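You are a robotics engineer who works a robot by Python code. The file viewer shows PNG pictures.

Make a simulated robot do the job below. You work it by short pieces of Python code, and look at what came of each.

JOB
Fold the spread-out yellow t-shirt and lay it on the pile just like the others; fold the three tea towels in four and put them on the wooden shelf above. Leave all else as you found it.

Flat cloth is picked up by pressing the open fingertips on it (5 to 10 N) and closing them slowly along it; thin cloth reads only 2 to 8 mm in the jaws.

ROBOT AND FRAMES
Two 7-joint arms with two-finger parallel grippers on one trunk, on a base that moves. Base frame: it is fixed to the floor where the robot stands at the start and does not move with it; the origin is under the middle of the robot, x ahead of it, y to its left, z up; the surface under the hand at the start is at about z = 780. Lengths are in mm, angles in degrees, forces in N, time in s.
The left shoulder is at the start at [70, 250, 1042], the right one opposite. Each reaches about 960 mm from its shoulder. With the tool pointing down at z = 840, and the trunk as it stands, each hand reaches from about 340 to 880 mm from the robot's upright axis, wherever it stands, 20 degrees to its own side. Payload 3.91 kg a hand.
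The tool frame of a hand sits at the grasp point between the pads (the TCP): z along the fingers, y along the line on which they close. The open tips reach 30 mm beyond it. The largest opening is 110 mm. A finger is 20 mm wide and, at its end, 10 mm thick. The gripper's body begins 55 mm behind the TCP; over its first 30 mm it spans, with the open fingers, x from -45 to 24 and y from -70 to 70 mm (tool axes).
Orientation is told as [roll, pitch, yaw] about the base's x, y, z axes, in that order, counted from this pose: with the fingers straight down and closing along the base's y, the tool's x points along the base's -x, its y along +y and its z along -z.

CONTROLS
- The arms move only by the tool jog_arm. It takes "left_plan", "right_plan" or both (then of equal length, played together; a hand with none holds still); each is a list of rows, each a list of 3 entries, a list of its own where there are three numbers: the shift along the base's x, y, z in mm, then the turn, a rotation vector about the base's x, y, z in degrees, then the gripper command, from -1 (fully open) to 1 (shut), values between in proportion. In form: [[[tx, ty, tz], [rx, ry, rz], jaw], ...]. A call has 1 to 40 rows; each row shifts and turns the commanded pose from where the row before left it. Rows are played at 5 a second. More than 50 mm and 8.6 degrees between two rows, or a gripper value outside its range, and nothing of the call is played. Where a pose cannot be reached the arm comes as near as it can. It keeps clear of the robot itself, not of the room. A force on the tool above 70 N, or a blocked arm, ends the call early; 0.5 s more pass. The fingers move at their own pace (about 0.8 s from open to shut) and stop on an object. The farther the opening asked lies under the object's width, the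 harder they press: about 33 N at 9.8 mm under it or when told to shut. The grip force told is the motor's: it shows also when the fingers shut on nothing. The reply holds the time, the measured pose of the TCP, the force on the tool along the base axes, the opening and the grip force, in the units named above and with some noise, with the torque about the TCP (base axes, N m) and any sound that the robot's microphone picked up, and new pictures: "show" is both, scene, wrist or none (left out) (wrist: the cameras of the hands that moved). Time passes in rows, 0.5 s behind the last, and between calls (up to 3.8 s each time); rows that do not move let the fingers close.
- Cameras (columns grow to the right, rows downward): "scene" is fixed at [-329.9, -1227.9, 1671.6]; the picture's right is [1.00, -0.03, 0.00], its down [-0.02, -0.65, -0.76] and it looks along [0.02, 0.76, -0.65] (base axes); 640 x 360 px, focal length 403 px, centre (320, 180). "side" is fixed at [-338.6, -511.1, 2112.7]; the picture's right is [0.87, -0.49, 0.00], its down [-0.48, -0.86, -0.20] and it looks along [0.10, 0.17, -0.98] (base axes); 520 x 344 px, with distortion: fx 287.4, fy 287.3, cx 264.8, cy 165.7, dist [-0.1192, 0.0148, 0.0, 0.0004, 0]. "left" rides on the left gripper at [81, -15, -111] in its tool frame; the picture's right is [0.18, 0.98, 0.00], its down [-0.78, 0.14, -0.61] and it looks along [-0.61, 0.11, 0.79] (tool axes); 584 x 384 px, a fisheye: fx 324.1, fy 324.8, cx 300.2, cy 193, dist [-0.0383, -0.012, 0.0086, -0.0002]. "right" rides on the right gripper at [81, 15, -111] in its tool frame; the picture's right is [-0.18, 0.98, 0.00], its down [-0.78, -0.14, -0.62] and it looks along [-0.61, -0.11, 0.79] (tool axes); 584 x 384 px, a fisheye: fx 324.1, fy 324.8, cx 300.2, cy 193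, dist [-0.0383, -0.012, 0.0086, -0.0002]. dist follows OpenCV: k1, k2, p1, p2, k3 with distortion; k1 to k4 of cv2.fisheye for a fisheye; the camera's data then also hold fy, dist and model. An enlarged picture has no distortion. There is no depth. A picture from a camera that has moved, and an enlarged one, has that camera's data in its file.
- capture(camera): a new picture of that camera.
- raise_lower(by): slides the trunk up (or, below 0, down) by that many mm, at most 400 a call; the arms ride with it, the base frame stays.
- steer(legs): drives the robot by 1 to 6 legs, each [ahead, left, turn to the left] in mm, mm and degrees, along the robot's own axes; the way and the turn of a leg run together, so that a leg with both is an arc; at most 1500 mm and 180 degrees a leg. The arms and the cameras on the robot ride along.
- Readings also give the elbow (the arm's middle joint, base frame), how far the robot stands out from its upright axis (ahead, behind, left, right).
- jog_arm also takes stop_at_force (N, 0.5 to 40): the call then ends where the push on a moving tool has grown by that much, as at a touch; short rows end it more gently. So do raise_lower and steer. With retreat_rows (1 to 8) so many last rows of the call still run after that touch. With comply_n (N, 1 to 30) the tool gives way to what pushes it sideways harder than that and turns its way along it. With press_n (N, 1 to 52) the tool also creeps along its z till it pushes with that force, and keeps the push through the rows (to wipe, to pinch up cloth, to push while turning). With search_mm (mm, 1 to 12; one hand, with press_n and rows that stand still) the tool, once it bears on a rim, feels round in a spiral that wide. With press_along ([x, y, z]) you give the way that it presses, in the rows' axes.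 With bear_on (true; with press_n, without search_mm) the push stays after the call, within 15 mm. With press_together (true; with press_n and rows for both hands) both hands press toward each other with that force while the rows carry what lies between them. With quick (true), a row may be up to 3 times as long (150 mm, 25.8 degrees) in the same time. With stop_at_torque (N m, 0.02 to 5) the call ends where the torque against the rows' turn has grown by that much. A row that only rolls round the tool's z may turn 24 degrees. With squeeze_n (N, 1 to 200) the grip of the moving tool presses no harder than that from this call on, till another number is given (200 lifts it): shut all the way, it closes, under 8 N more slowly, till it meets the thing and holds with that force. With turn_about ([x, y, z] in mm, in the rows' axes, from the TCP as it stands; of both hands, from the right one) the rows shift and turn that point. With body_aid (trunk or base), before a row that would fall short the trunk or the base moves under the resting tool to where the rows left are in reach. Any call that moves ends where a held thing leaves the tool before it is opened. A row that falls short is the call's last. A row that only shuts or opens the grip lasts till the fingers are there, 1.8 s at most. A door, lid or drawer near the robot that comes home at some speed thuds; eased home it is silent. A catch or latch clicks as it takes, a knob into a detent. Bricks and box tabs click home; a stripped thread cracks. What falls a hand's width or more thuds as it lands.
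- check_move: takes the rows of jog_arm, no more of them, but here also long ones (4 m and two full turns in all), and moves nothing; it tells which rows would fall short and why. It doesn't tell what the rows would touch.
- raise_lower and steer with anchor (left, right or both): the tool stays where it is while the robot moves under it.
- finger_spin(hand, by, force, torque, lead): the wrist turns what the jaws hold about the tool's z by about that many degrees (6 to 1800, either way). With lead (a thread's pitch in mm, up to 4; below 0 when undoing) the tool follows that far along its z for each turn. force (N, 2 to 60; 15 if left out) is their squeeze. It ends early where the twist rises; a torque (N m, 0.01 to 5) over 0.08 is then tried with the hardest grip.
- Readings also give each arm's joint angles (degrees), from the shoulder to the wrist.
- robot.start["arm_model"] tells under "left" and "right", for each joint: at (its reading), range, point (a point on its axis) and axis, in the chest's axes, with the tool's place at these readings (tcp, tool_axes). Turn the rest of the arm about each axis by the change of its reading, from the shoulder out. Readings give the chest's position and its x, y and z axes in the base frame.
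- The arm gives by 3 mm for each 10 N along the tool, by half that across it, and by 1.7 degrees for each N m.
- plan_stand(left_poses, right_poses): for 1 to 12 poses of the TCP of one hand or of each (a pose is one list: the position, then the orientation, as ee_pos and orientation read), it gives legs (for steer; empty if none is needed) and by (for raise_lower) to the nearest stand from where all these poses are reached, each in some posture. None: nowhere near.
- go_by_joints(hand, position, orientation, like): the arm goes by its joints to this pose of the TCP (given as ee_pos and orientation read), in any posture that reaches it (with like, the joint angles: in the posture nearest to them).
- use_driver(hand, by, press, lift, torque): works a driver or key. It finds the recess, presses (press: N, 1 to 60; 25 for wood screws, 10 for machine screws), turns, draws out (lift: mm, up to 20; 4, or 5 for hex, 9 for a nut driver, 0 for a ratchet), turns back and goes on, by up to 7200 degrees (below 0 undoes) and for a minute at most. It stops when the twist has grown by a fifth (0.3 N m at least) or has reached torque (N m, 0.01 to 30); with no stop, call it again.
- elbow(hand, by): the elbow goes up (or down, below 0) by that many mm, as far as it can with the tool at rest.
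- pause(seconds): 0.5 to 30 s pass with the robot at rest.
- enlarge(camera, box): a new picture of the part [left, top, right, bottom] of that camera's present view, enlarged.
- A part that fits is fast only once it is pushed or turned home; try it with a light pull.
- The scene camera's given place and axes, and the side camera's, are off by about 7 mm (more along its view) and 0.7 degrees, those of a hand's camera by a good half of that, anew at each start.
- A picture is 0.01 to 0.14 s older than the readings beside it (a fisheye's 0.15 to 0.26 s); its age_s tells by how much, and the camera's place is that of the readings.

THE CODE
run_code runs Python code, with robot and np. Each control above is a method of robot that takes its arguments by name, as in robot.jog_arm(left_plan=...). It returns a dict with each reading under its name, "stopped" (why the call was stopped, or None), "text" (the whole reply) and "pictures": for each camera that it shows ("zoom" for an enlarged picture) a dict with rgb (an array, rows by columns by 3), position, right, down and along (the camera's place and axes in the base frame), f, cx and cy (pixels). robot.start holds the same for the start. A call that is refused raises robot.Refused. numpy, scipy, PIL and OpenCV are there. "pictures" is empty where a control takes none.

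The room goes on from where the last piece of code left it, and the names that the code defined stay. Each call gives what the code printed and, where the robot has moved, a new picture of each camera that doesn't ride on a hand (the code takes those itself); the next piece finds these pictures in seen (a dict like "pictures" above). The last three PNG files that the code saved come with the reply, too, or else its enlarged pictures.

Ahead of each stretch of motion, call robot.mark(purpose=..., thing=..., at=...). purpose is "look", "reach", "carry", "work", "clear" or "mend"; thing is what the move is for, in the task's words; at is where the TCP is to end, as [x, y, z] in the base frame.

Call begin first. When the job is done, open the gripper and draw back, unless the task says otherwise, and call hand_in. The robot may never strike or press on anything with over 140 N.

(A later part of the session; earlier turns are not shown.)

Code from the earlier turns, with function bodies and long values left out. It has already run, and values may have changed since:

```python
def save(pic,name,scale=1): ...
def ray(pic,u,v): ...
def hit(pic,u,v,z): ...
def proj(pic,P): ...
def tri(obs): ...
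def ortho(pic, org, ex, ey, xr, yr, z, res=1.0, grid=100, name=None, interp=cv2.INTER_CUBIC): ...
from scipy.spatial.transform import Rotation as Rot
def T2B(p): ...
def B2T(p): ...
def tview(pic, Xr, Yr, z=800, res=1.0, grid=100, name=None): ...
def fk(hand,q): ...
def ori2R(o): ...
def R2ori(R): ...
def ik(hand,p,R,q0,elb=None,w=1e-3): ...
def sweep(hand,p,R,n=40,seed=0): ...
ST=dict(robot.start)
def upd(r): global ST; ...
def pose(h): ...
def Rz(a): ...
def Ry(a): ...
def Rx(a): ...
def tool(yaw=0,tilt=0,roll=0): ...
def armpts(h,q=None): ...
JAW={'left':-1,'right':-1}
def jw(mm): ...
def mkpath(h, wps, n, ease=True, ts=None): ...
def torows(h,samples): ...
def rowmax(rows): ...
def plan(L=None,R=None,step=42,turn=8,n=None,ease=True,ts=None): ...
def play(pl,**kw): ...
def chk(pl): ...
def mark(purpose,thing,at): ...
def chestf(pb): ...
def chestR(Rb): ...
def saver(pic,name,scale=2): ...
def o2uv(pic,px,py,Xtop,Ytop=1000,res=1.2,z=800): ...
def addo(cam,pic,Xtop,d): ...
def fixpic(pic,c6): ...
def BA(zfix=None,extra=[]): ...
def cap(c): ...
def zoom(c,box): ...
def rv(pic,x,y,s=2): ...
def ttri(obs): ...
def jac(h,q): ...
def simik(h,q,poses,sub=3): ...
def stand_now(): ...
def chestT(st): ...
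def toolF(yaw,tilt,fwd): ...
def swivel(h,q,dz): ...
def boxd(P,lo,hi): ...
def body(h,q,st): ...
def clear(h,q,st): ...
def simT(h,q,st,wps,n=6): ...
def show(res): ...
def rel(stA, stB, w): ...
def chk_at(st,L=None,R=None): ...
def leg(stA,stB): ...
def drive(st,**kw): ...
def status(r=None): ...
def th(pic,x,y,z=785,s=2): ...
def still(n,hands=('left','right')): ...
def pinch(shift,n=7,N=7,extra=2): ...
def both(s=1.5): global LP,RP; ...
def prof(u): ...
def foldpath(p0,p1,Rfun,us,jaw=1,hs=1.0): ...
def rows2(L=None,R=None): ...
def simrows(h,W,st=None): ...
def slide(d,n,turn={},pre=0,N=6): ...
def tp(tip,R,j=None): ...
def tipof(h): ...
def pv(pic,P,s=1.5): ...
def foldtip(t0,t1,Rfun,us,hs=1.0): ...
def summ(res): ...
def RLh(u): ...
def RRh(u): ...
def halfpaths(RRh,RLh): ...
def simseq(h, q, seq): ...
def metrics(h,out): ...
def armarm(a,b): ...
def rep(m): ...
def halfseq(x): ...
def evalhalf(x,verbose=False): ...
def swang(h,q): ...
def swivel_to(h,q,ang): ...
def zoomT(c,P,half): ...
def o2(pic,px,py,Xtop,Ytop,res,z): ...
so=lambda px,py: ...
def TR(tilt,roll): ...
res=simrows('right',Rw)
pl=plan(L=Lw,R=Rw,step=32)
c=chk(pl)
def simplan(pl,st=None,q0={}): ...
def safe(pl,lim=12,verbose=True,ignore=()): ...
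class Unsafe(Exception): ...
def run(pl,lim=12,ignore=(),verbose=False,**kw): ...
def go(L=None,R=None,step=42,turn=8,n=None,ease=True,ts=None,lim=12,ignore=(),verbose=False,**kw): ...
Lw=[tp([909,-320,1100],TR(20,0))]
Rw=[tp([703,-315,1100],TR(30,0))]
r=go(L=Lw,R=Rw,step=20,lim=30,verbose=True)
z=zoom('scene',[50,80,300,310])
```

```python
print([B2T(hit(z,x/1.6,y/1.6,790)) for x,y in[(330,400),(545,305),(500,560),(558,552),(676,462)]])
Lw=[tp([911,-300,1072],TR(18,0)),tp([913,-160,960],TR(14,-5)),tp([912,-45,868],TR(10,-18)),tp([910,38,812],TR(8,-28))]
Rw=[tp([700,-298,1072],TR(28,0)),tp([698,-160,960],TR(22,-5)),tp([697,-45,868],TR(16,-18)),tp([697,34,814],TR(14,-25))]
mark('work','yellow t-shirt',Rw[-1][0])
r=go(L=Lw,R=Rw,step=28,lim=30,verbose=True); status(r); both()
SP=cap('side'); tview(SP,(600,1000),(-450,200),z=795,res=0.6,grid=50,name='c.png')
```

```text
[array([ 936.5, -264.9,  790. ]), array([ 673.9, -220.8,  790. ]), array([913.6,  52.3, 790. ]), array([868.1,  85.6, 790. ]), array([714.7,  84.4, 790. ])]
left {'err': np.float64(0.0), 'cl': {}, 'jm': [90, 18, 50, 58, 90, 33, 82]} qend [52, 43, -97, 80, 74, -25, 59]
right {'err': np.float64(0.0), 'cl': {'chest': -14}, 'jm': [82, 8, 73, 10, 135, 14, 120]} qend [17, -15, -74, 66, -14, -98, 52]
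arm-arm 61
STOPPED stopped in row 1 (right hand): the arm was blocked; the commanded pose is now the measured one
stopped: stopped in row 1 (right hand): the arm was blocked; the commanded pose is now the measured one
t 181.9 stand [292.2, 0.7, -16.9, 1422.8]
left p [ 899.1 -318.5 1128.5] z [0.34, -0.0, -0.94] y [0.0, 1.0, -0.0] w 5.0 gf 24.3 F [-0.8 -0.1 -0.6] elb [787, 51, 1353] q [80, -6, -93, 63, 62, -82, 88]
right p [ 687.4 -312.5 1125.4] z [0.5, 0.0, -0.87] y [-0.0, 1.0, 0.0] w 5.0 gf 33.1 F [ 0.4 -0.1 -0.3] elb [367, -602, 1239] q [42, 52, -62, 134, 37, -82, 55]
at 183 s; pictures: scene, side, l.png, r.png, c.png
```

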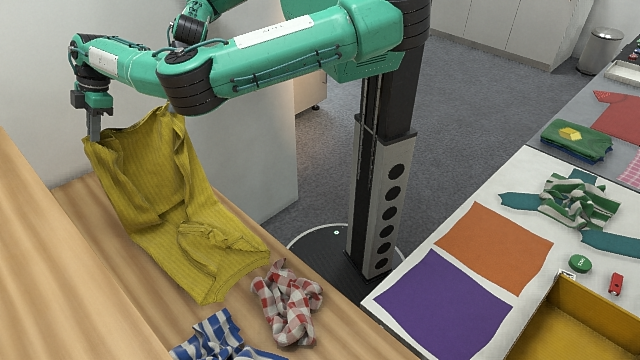

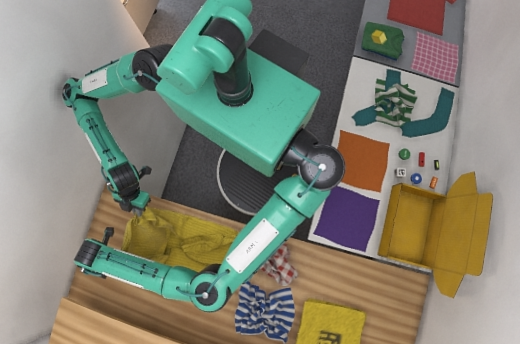

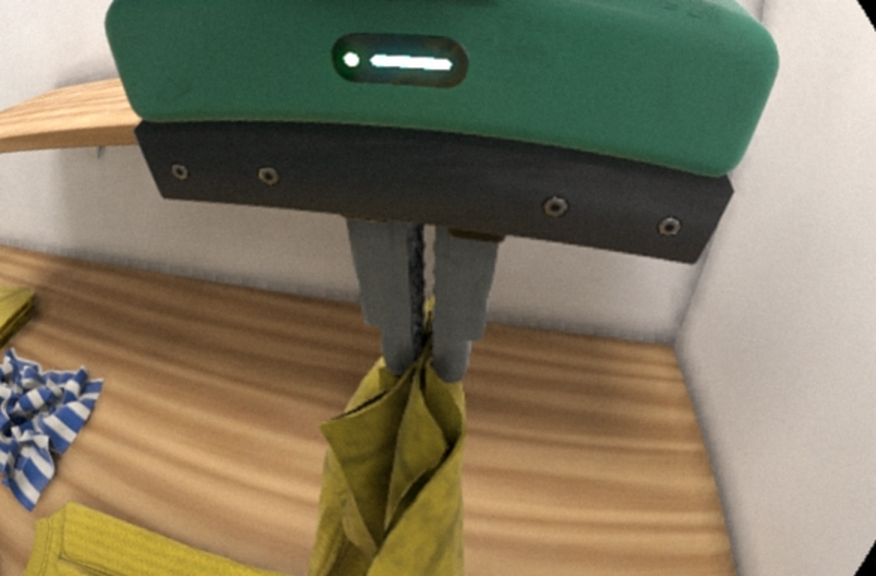

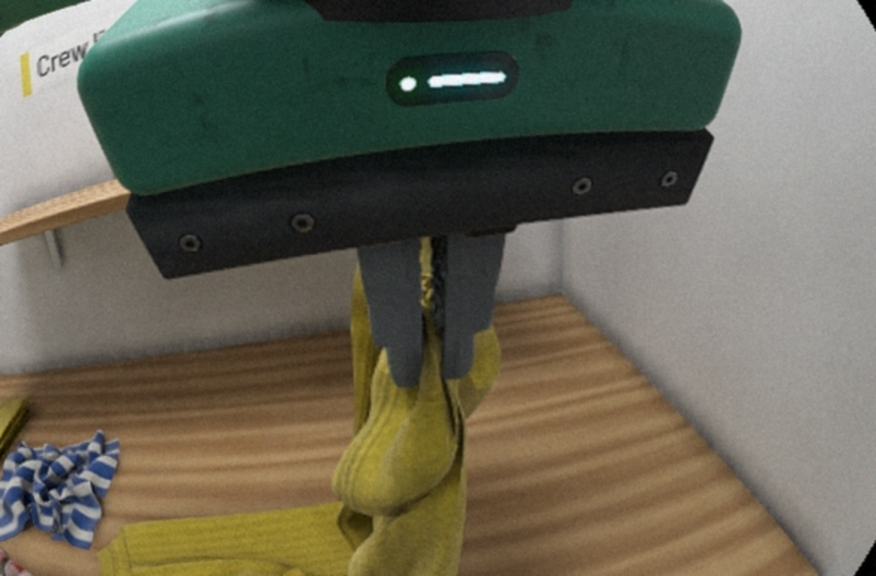

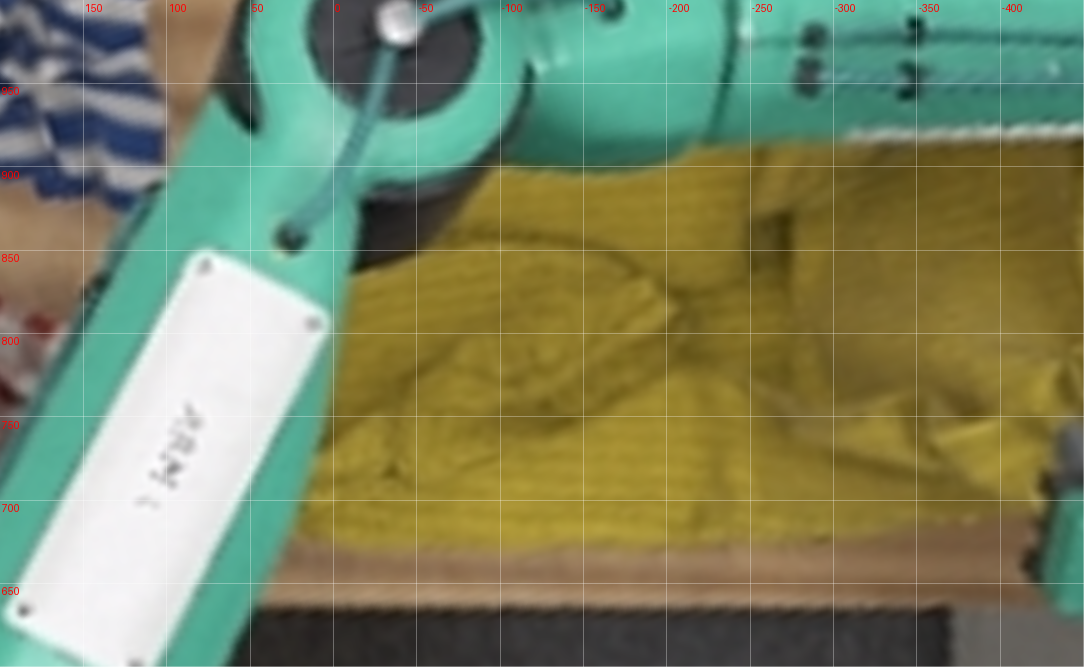

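```python
for ang in(None,62,55):
    q=ST['right_joint angles'] if ang is None else swivel_to('right',ST['right_joint angles'],ang)
    print(ang,round(swang('right',q)),armpts('right',q)[3])
    o=simseq('right',q,[(stand_now(),)+pose('right')]+[(stand_now(),w[0],w[1]) for w in Rw])
    print('  ',[(int(clear('right',k[0],k[1])['wall']),int(metrics('right',[k])['cl']['chest']),int(metrics('right',[k])['jm'].min())) for k in o])
```

```text
None 71 [ 368.9 -602.9 1238.8]
   [(-20, 175, 10), (-14, 173, 11), (11, 164, 13), (41, 156, 17), (73, 147, 21), (106, 138, 22), (153, 134, 18), (203, 111, 15), (256, 78, 14), (310, 49, 15), (346, 26, 9)]
62 63 [ 355.2 -581.2 1198.2]
   [(1, 175, 10), (7, 173, 11), (35, 162, 13), (64, 148, 17), (95, 134, 21), (128, 126, 20), (172, 121, 16), (219, 92, 14), (269, 60, 13), (321, 31, 14), (346, 9, 9)]
55 56 [ 344.9 -557.6 1164.9]
   [(25, 175, 10), (31, 173, 11), (58, 156, 13), (87, 137, 17), (117, 123, 19), (148, 113, 18), (191, 110, 16), (235, 78, 14), (283, 47, 13), (332, 18, 14), (346, -2, 9)]
at 183 s; pictures: none, as the robot has not moved
```

```python
r=upd(robot.elbow(hand='right',by=-55)); print(B2T(ST['right_elbow']),r['stopped'])
Lw=[tp([911,-302,1070],TR(18,0)),tp([913,-165,972],TR(14,-5))]
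Rw=[tp([700,-298,1038],TR(28,0)),tp([698,-165,938],TR(22,-5))]
pl=plan(L=Lw,R=Rw,step=28); M=simplan(pl); print(rep(M['right']))
if M['right']['cl']['chest']>40 and M['right']['jm'].min()>9:
    r=run(pl,lim=5); status(r)
    if not r['stopped']:
        Lw=[tp([912,-55,872],TR(10,-18)),tp([910,36,812],TR(8,-28))]
        Rw=[tp([697,-75,858],TR(16,-18)),tp([697,4,814],TR(14,-25))]
        r=go(L=Lw,R=Rw,step=28,lim=30,verbose=True); status(r); both()
        SP=cap('side'); tview(SP,(600,1000),(-450,200),z=795,res=0.6,grid=50,name='c.png')
```

```text
[ 351.7 -576.  1191.1] None
{'err': np.float64(0.0), 'cl': {'wall': 1}, 'jm': [91, 47, 79, 10, 130, 23, 119]}
right {'err': np.float64(0.0), 'cl': {'wall': 1}, 'jm': [91, 47, 79, 10, 130, 23, 119]} qend [25, 24, -68, 115, 12, -92, 53]
  UNSAFE {'wall': 1}
Traceback (most recent call last):
  File "code62", line 7, in <module>
    r=run(pl,lim=5); status(r)
  File "code58", line 23, in run
    if not safe(pl,lim,verbose,ignore): raise Unsafe()
                                        ^^^^^^^^^^^^^^
Unsafe
at 184 s; pictures: scene, side
```

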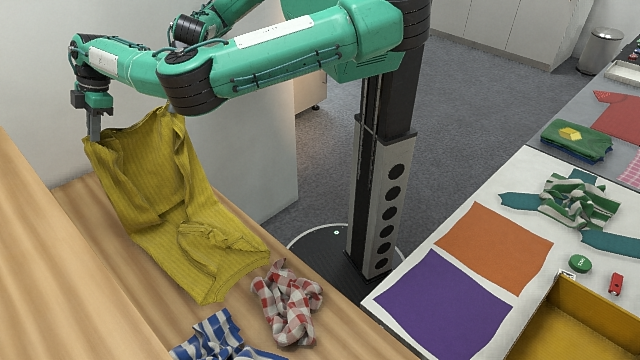

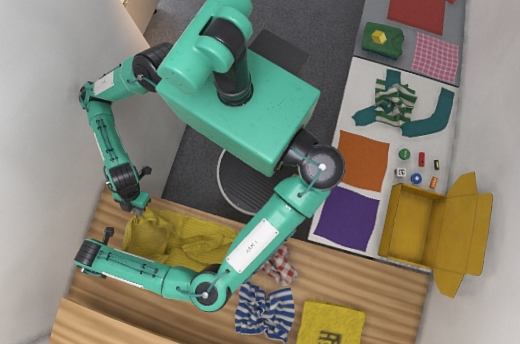

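```python
r=run(pl,lim=-2); status(r)
if not r['stopped']:
    Lw=[tp([912,-55,872],TR(10,-18)),tp([910,36,812],TR(8,-28))]
    Rw=[tp([697,-75,858],TR(16,-18)),tp([697,4,814],TR(14,-25))]
    pl=plan(L=Lw,R=Rw,step=28); M=simplan(pl); print(rep(M['right']))
    r=run(pl,lim=30); status(r); both()
    SP=cap('side'); tview(SP,(600,1000),(-450,200),z=795,res=0.6,grid=50,name='c.png')
```

```text
stopped: None
t 187.6 stand [292.1, 0.8, -16.9, 1421.4]
left p [ 906.  -162.9 1000.4] z [0.24, -0.08, -0.97] y [0.0, 1.0, -0.08] w 5.0 gf 23.6 F [-0.6 -0.4 -0.6] elb [807, 208, 1285] q [70, 17, -96, 82, 57, -70, 90]
right p [ 687.5 -162.5  965.8] z [0.38, -0.08, -0.92] y [-0.0, 1.0, -0.09] w 5.0 gf 32.9 F [ 0.4 -0.6 -0.2] elb [395, -441, 1085] q [24, 24, -67, 116, 11, -92, 52]
{'err': np.float64(0.0), 'cl': {'chest': 11}, 'jm': [90, 14, 65, 29, 153, 15, 114]}
stopped: None
t 192.2 stand [292.1, 0.8, -16.9, 1422.5]
left p [905.6  49.5 838.8] z [0.14, -0.48, -0.87] y [-0.0, 0.88, -0.48] w 4.7 gf 22.9 F [ 0.8 -0.1 -0.2] elb [734, 398, 1229] q [51, 43, -96, 80, 74, -25, 58]
right p [689.9  15.9 840.6] z [0.24, -0.41, -0.88] y [0.0, 0.91, -0.42] w 5.0 gf 32.6 F [ 0.4 -0.4  0.8] elb [479, -234, 1074] q [27, -8, -86, 72, 3, -99, 62]
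at 192 s; pictures: scene, side, l.png, r.png, c.png
```

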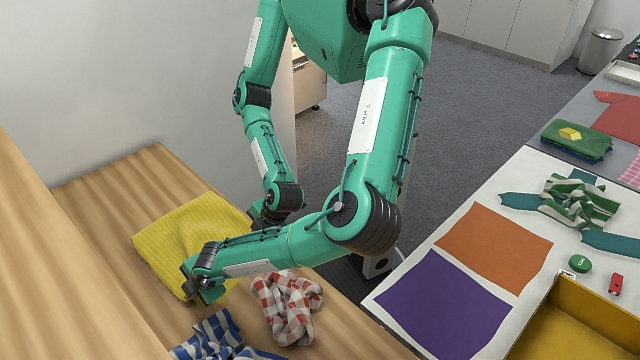

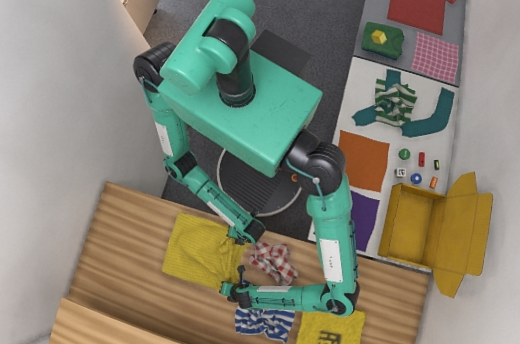

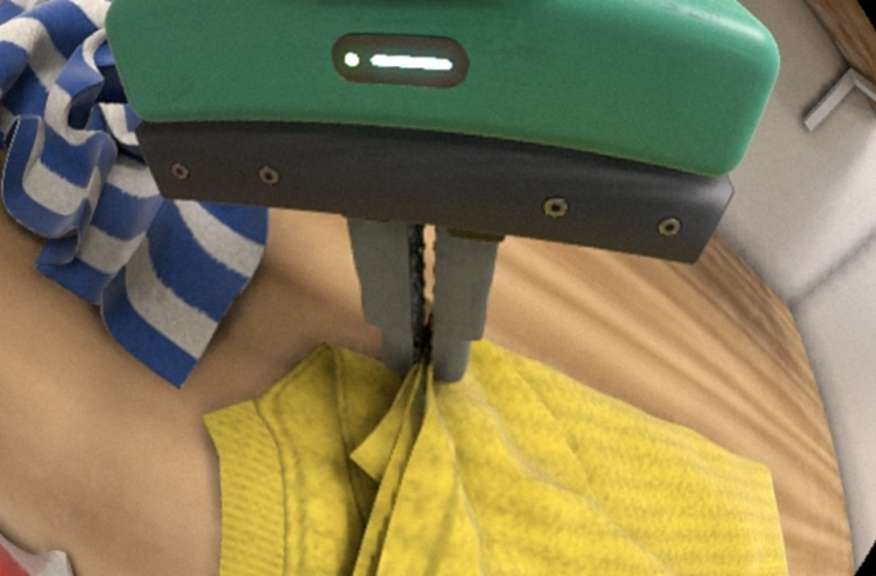

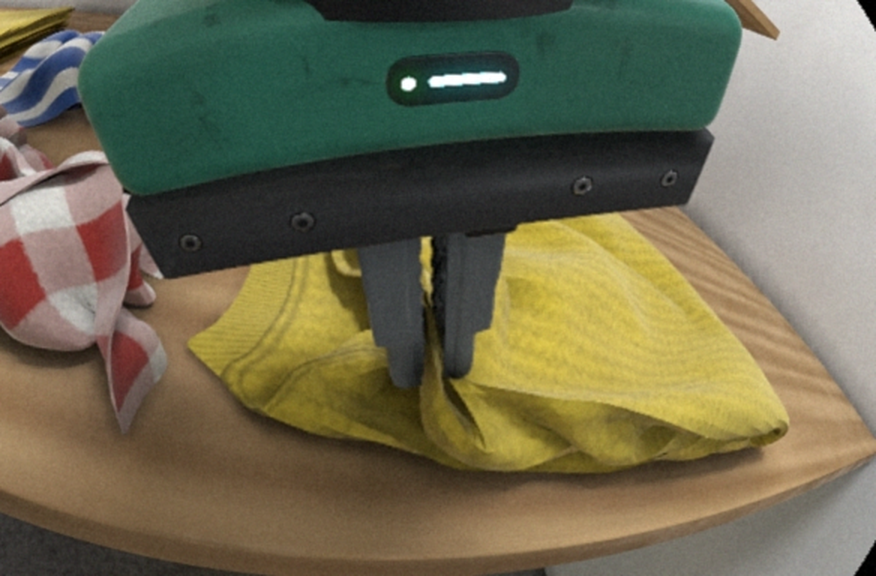

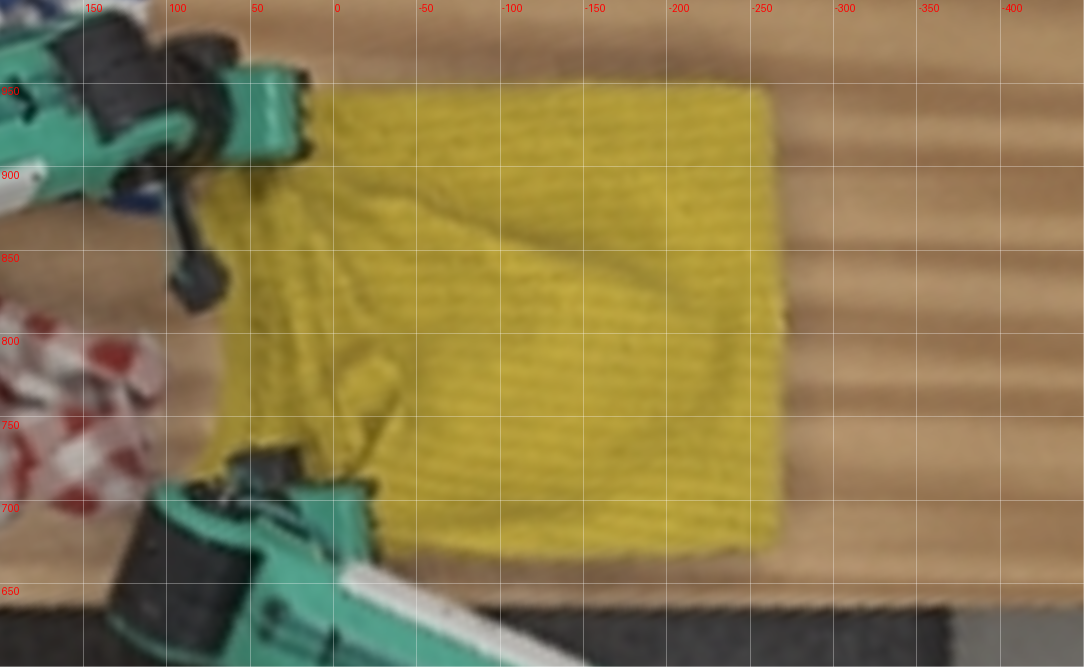

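```python
def jaw(**kw):
    pl={h+'_plan':[[[0,0,0],[0,0,0],float(j)]] for h,j in kw.items()}; return play(pl)
mark('clear','yellow t-shirt',[740,-190,900])
pL,RL=pose('left'); pR,RR=pose('right')
r=jaw(left=jw(30),right=jw(30))
Lw=[(pL+[0,26,6],RL),(pL+[0,45,45],RL),tp([872,-5,880],tool(-60,10),jw(90))]
Rw=[(pR+[0,34,8],RR),(pR+[0,48,50],RR),tp([740,-190,880],tool(-55,10),jw(90))]
r=go(L=Lw,R=Rw,ts=[.18,.38,1],n=17,verbose=True); status(r)
z1=zoomT('scene',[810,-40,800],85); save(z1,'a.png',1.8)
z2=zoomT('side',[810,-80,800],70); tview(z2,(640,980),(-300,130),z=797,res=0.45,grid=50,name='b.png')
```

```text
left {'err': np.float64(0.0), 'cl': {}, 'jm': [103, 59, 39, 52, 87, 64, 113]} qend [67, 36, -108, 92, 63, -51, 25]
right {'err': np.float64(0.0), 'cl': {'chest': 13}, 'jm': [86, 9, 60, 48, 152, 9, 85]} qend [20, 11, -50, 96, 12, -99, 87]
arm-arm 64
stopped: None
t 197.9 stand [292.1, 0.8, -16.9, 1423.5]
left p [869.7  -1.  909.6] z [0.08, -0.15, -0.99] y [0.87, 0.5, -0.0] w 88.9 gf 0.0 F [ 0.1 -0.2  0. ] elb [788, 340, 1289] q [67, 36, -108, 92, 63, -51, 25]
right p [ 736.4 -186.2  909.4] z [0.1, -0.15, -0.98] y [0.82, 0.57, -0.0] w 88.3 gf 0.0 F [ 0.2 -0.2  0.4] elb [466, -434, 1115] q [36, 20, -72, 96, 29, -92, 105]
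at 198 s; pictures: scene, side, a.png, b.png
```

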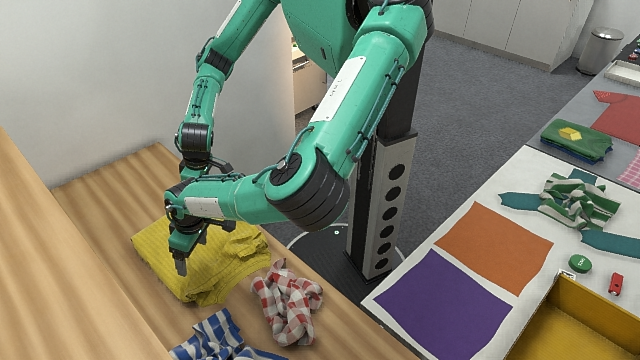

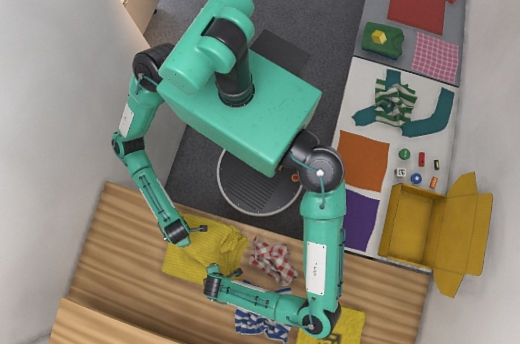

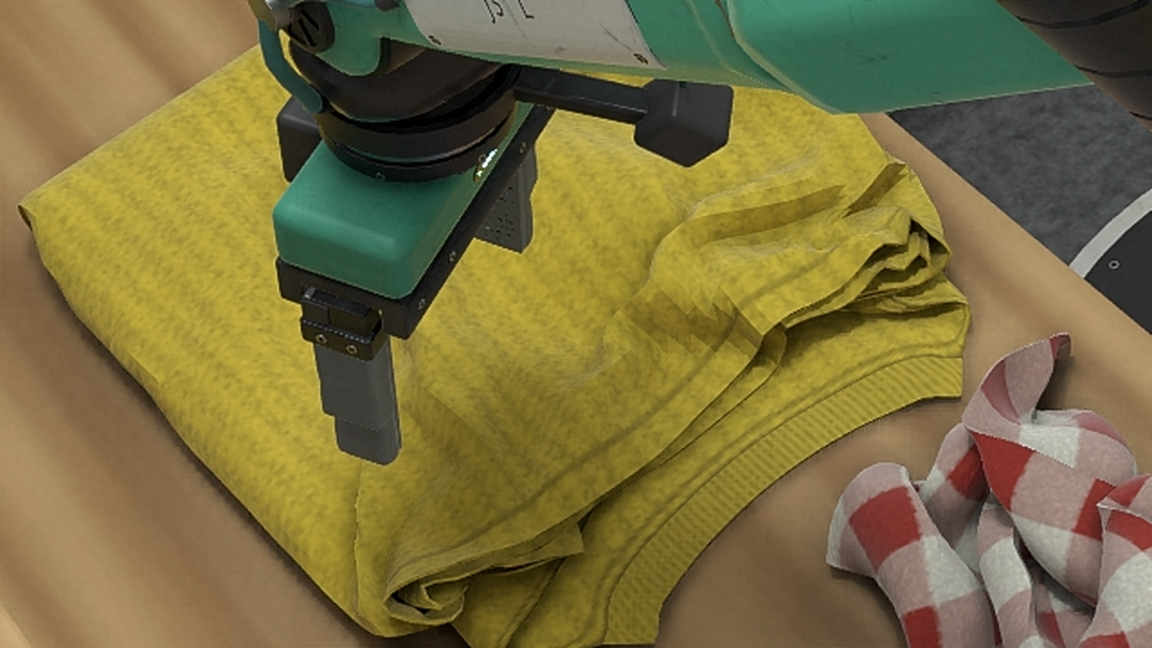

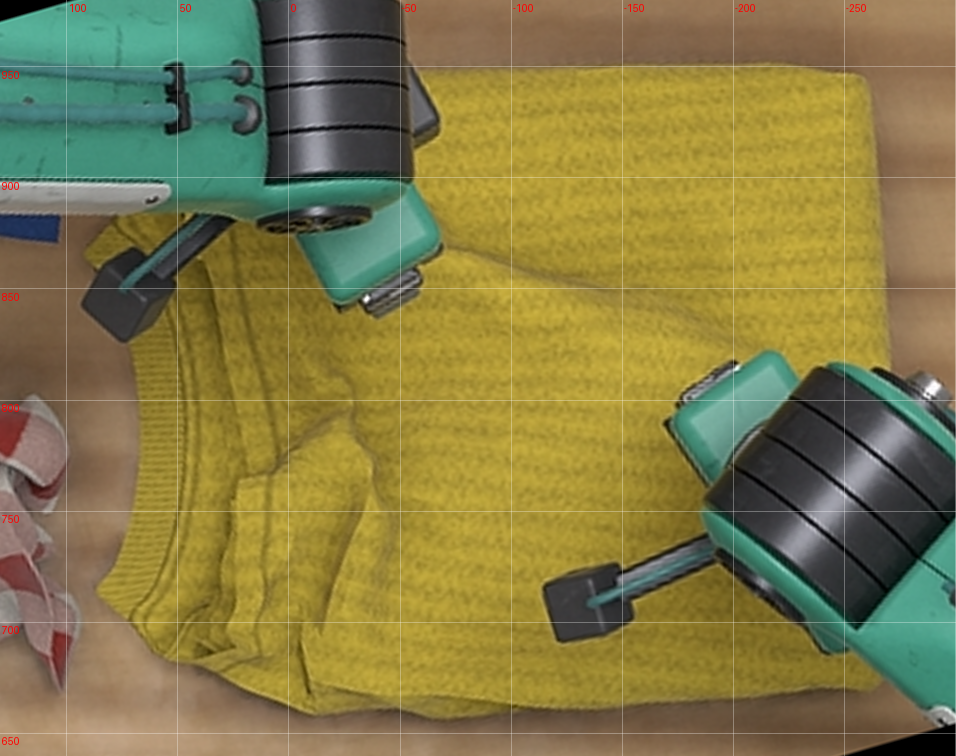

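```python
mark('work','yellow t-shirt',[667,-70,822])
RL0=tool(-72,8); RR0=tool(-68,8)
r=go(L=[tp([880,-32,812],RL0)],R=[tp([738,-222,810],RR0)],step=30)
r=play(still(9),press_n=6,press_along=[0,0,-1]); status(r)
Cc=np.array([810,-90,0.]); Ce=np.array([740,-140,0.]); n=22
def rigid(h,u):
    p,R=pose(h); Q=Rz(90*u); c=Cc+(Ce-Cc)*np.array([u**1.6,min(1,u*2.5)*(2-min(1,u*2.5)),0]); return (Q@(p-Cc)+c,Q@R,JAW[h])
us=np.linspace(0,1,n+1)[1:]; us=0.5*us+0.5*(0.5-0.5*np.cos(np.pi*us))
pl=rows2([rigid('left',u) for u in us],[rigid('right',u) for u in us]); print(rowmax(pl['left_plan']),rowmax(pl['right_plan'])); print(safe(pl,30)); print(rigid('left',1)[0],rigid('right',1)[0])
both()
```

```text
stopped: None
t 201.7 stand [292.1, 0.8, -16.9, 1422.4]
left p [877.4 -27.8 824.7] z [0.05, -0.14, -0.99] y [0.95, 0.31, 0.0] w 88.9 gf 0.0 F [ 0.5 -0.5  1.3] elb [782, 281, 1240] q [61, 26, -110, 75, 68, -45, 7]
right p [ 736.3 -217.6  827.3] z [0.05, -0.13, -0.99] y [0.93, 0.38, -0.0] w 88.2 gf 0.0 F [ 0.1 -0.2  2.8] elb [445, -424, 1097] q [31, 19, -70, 84, 28, -83, 111]
(np.float64(12.963343400407116), np.float64(5.247538406603462)) (np.float64(12.768398983861056), np.float64(5.247538406603467))
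left {'err': np.float64(0.0), 'cl': {}, 'jm': [107, 44, 37, 50, 97, 37, 51]} qend [41, 21, -96, 94, 33, -78, 121]
right {'err': np.float64(0.0), 'cl': {}, 'jm': [98, 35, 64, 57, 111, 33, 64]} qend [49, 12, -83, 59, 53, -60, 13]
arm-arm 94
True
[677.8 -72.6 824.7] [ 867.6 -213.7  827.3]
at 202 s; pictures: scene, side, l.png, r.png
```

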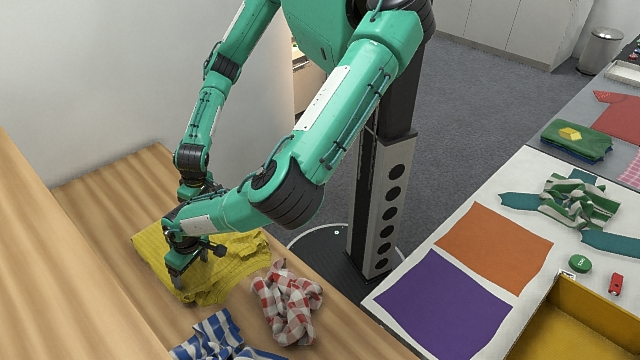

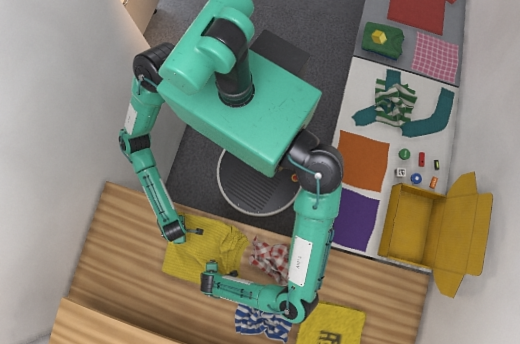

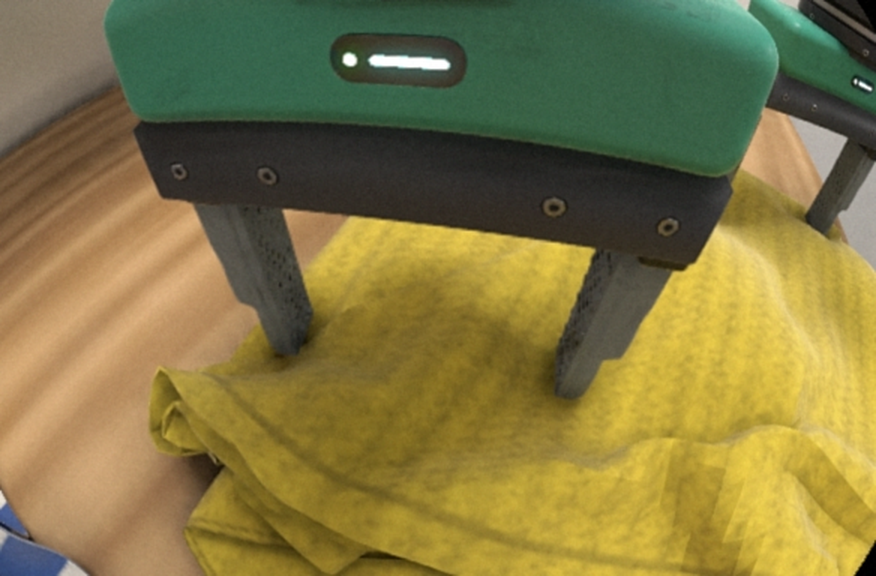

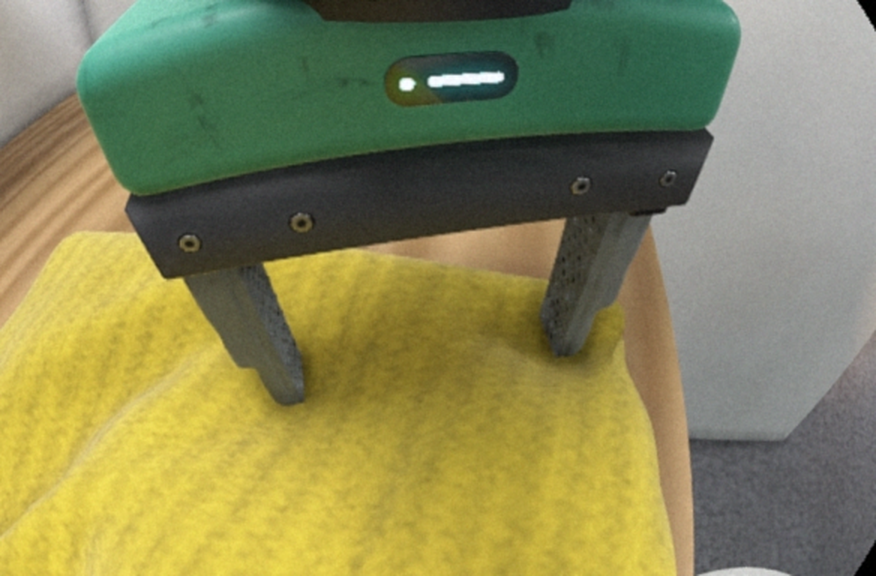

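```python
PL=pl
first={k:[[[0,0,0],[0,0,0],JAW[k[:-5]]]]*4+v[:11] for k,v in PL.items()}
r=play(first,press_n=6,press_along=[0,0,-1]); status(r); both()
z1=zoomT('scene',[780,-120,800],100); save(z1,'a.png',1.6)
```

```text
stopped: None
t 205.7 stand [292.1, 0.8, -16.9, 1422.3]
left p [791.7 -48.8 819.1] z [0.13, -0.07, -0.99] y [0.45, 0.89, 0.0] w 88.9 gf 0.0 F [ 1.8 -0.4  5.6] elb [750, 288, 1190] q [52, 26, -102, 86, 44, -59, 68]
right p [ 824.4 -283.   825.1] z [0.13, -0.05, -0.99] y [0.39, 0.92, -0.0] w 87.8 gf 0.5 F [-1.  -0.   4.6] elb [496, -447, 1141] q [42, 20, -74, 70, 41, -68, 58]
at 206 s; pictures: scene, side, l.png, r.png, a.png
```

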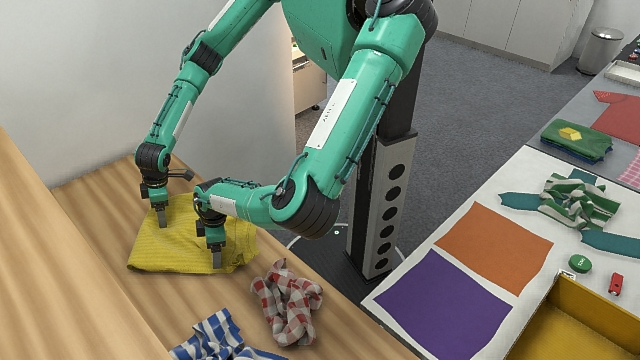

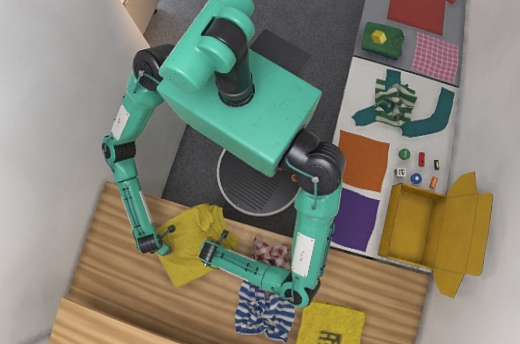

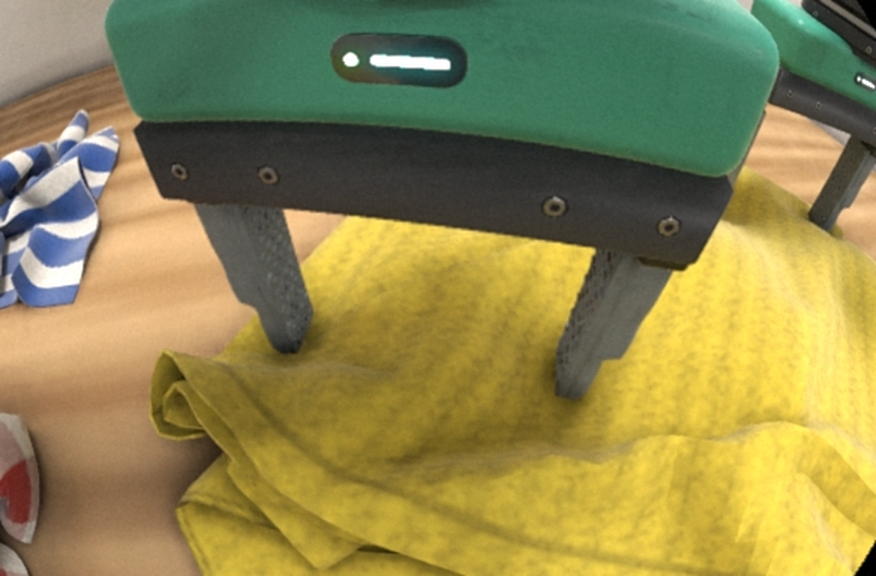

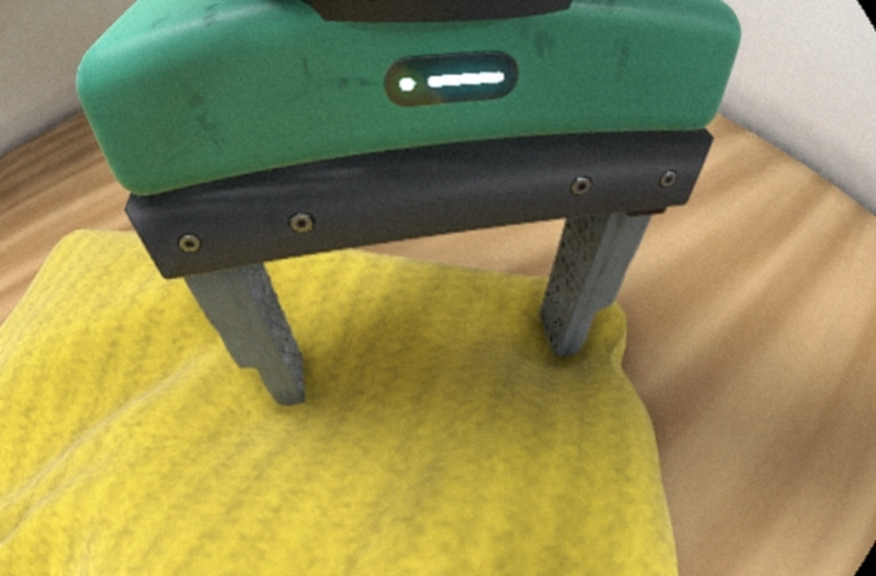

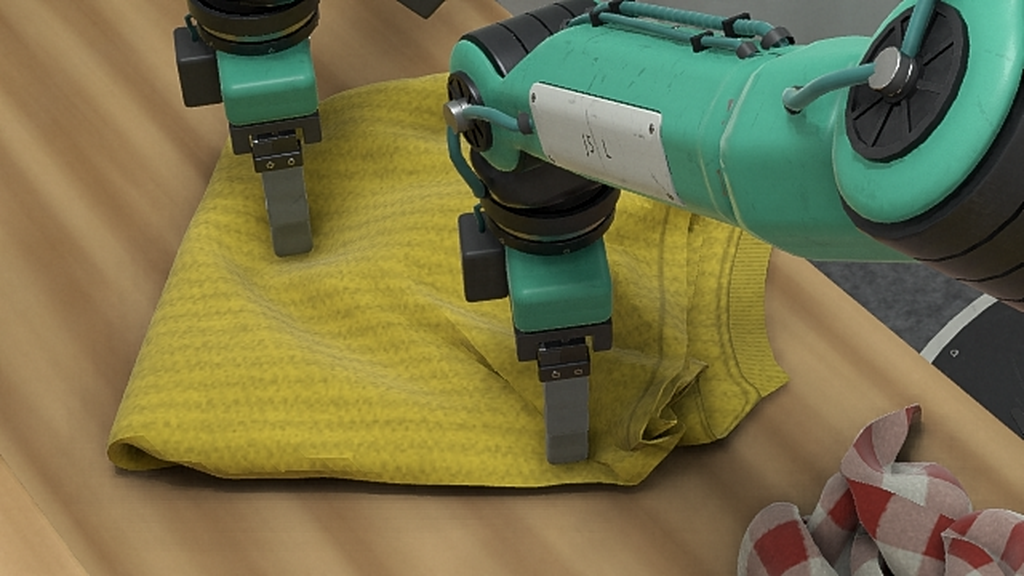

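```python
r=play({k:v[11:] for k,v in PL.items()},press_n=6,press_along=[0,0,-1]); status(r); both()
z2=zoomT('side',[720,-140,790],70); tview(z2,(520,960),(-330,50),z=790,res=0.45,grid=50,name='b.png')
```

```text
stopped: None
t 208.6 stand [292.1, 0.8, -16.9, 1422.3]
left p [679.1 -73.3 817.8] z [0.14, 0.05, -0.99] y [-0.31, 0.95, 0.0] w 88.9 gf 0.4 F [2.1 0.2 5.8] elb [684, 271, 1117] q [37, 20, -92, 93, 30, -79, 117]
right p [ 868.  -214.6  824.9] z [0.12, 0.05, -0.99] y [-0.37, 0.93, -0.0] w 89.7 gf 0.0 F [-1.2 -2.   5.4] elb [546, -398, 1156] q [47, 11, -80, 59, 51, -62, 12]
at 209 s; pictures: scene, side, l.png, r.png, b.png
```

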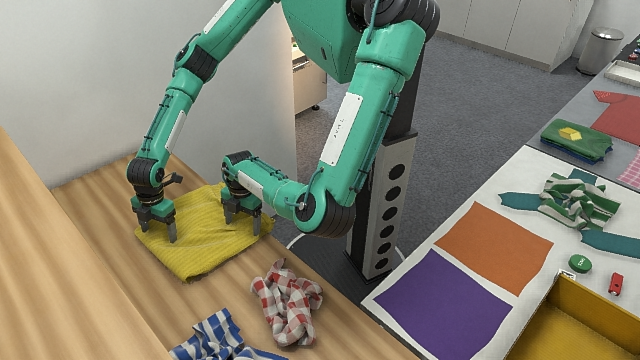

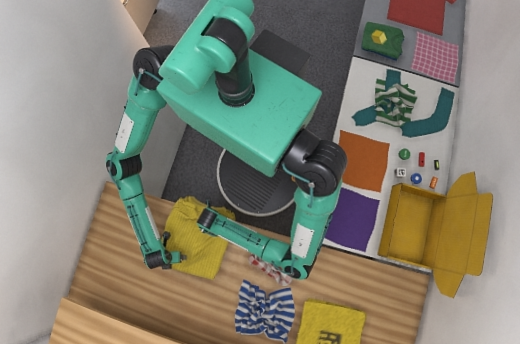

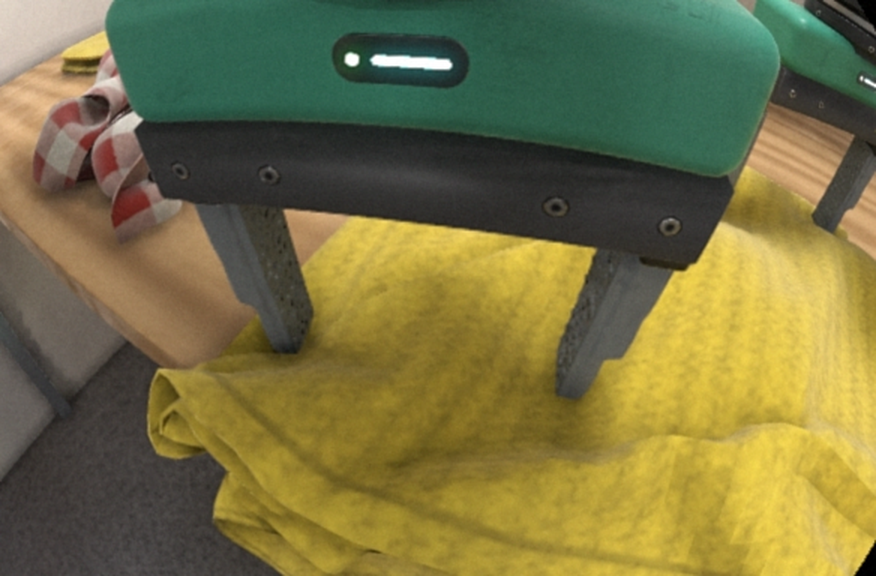

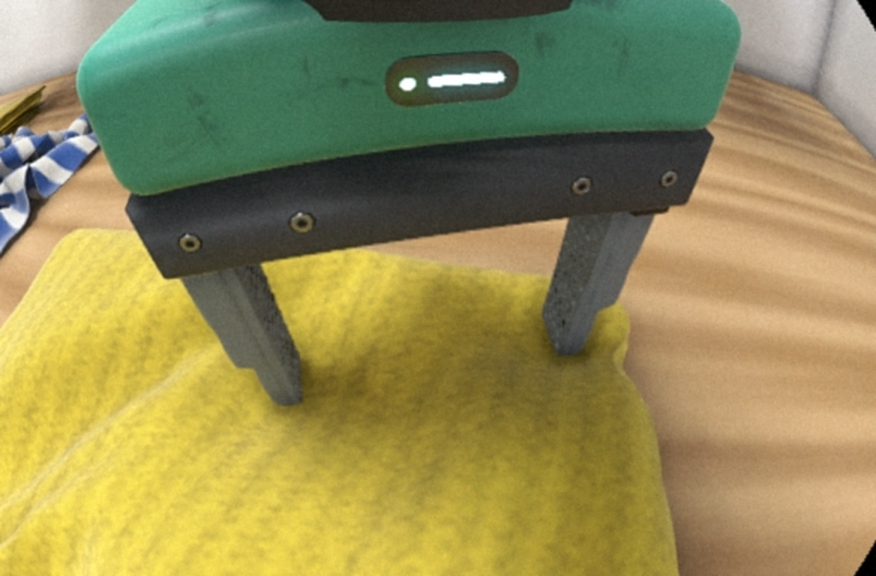

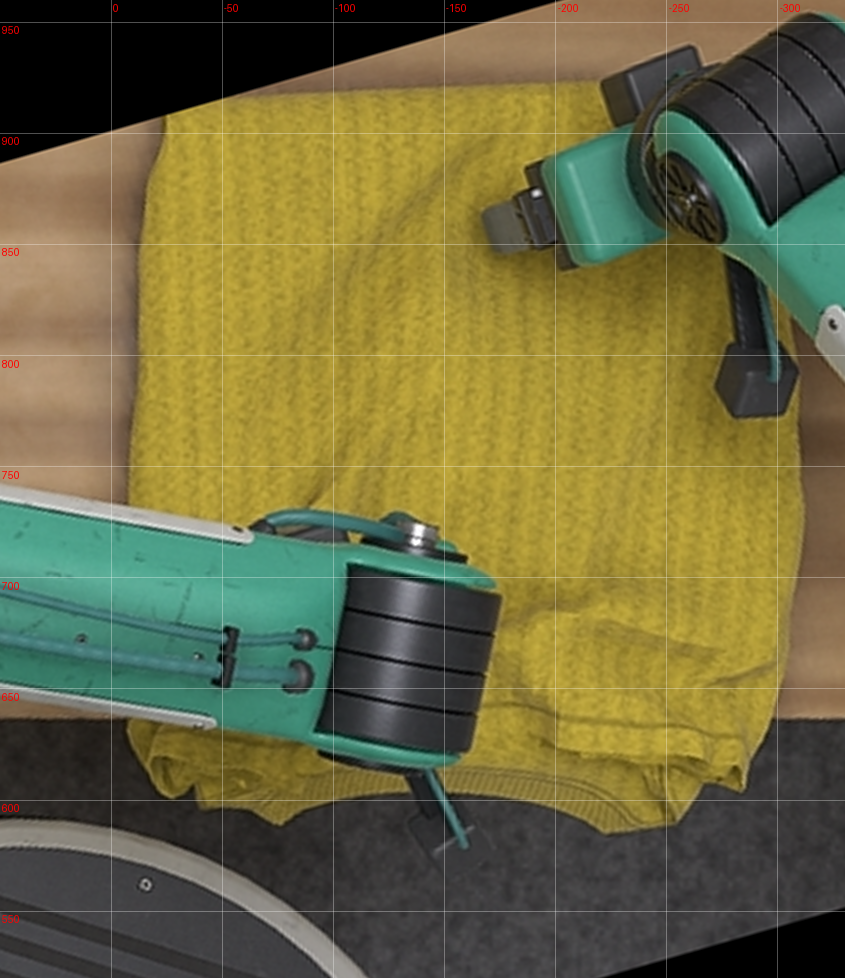

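```python
print('leg foot',th(LP,62,412,0,1.5))
zl=zoom('left',[490,0,584,200]); saver(zl,'a.png',1.3)
r=slide({'left':[-10,0,0],'right':[-14,0,0]},3); status(r)
z2=zoomT('side',[620,-150,780],50); tview(z2,(520,720),(-330,50),z=780,res=0.4,grid=50,name='b.png')
z1=zoomT('scene',[620,-60,780],40); save(z1,'c.png',1.6)
```

```text
leg foot [558.3 921.5   0. ]
stopped: None
t 210.2 stand [292.3, 0.8, -16.9, 1422.3]
left p [669.3 -73.5 817.5] z [0.14, 0.05, -0.99] y [-0.31, 0.95, 0.0] w 88.9 gf 0.1 F [ 1.2 -0.2  6.7] elb [681, 271, 1114] q [36, 20, -92, 94, 29, -80, 118]
right p [ 854.8 -213.7  824.7] z [0.13, 0.05, -0.99] y [-0.38, 0.93, -0.0] w 89.7 gf 0.1 F [ 2.5 -0.1  5.8] elb [537, -409, 1153] q [46, 13, -80, 62, 49, -62, 14]
at 212 s; pictures: scene, side, a.png, b.png, c.png
```

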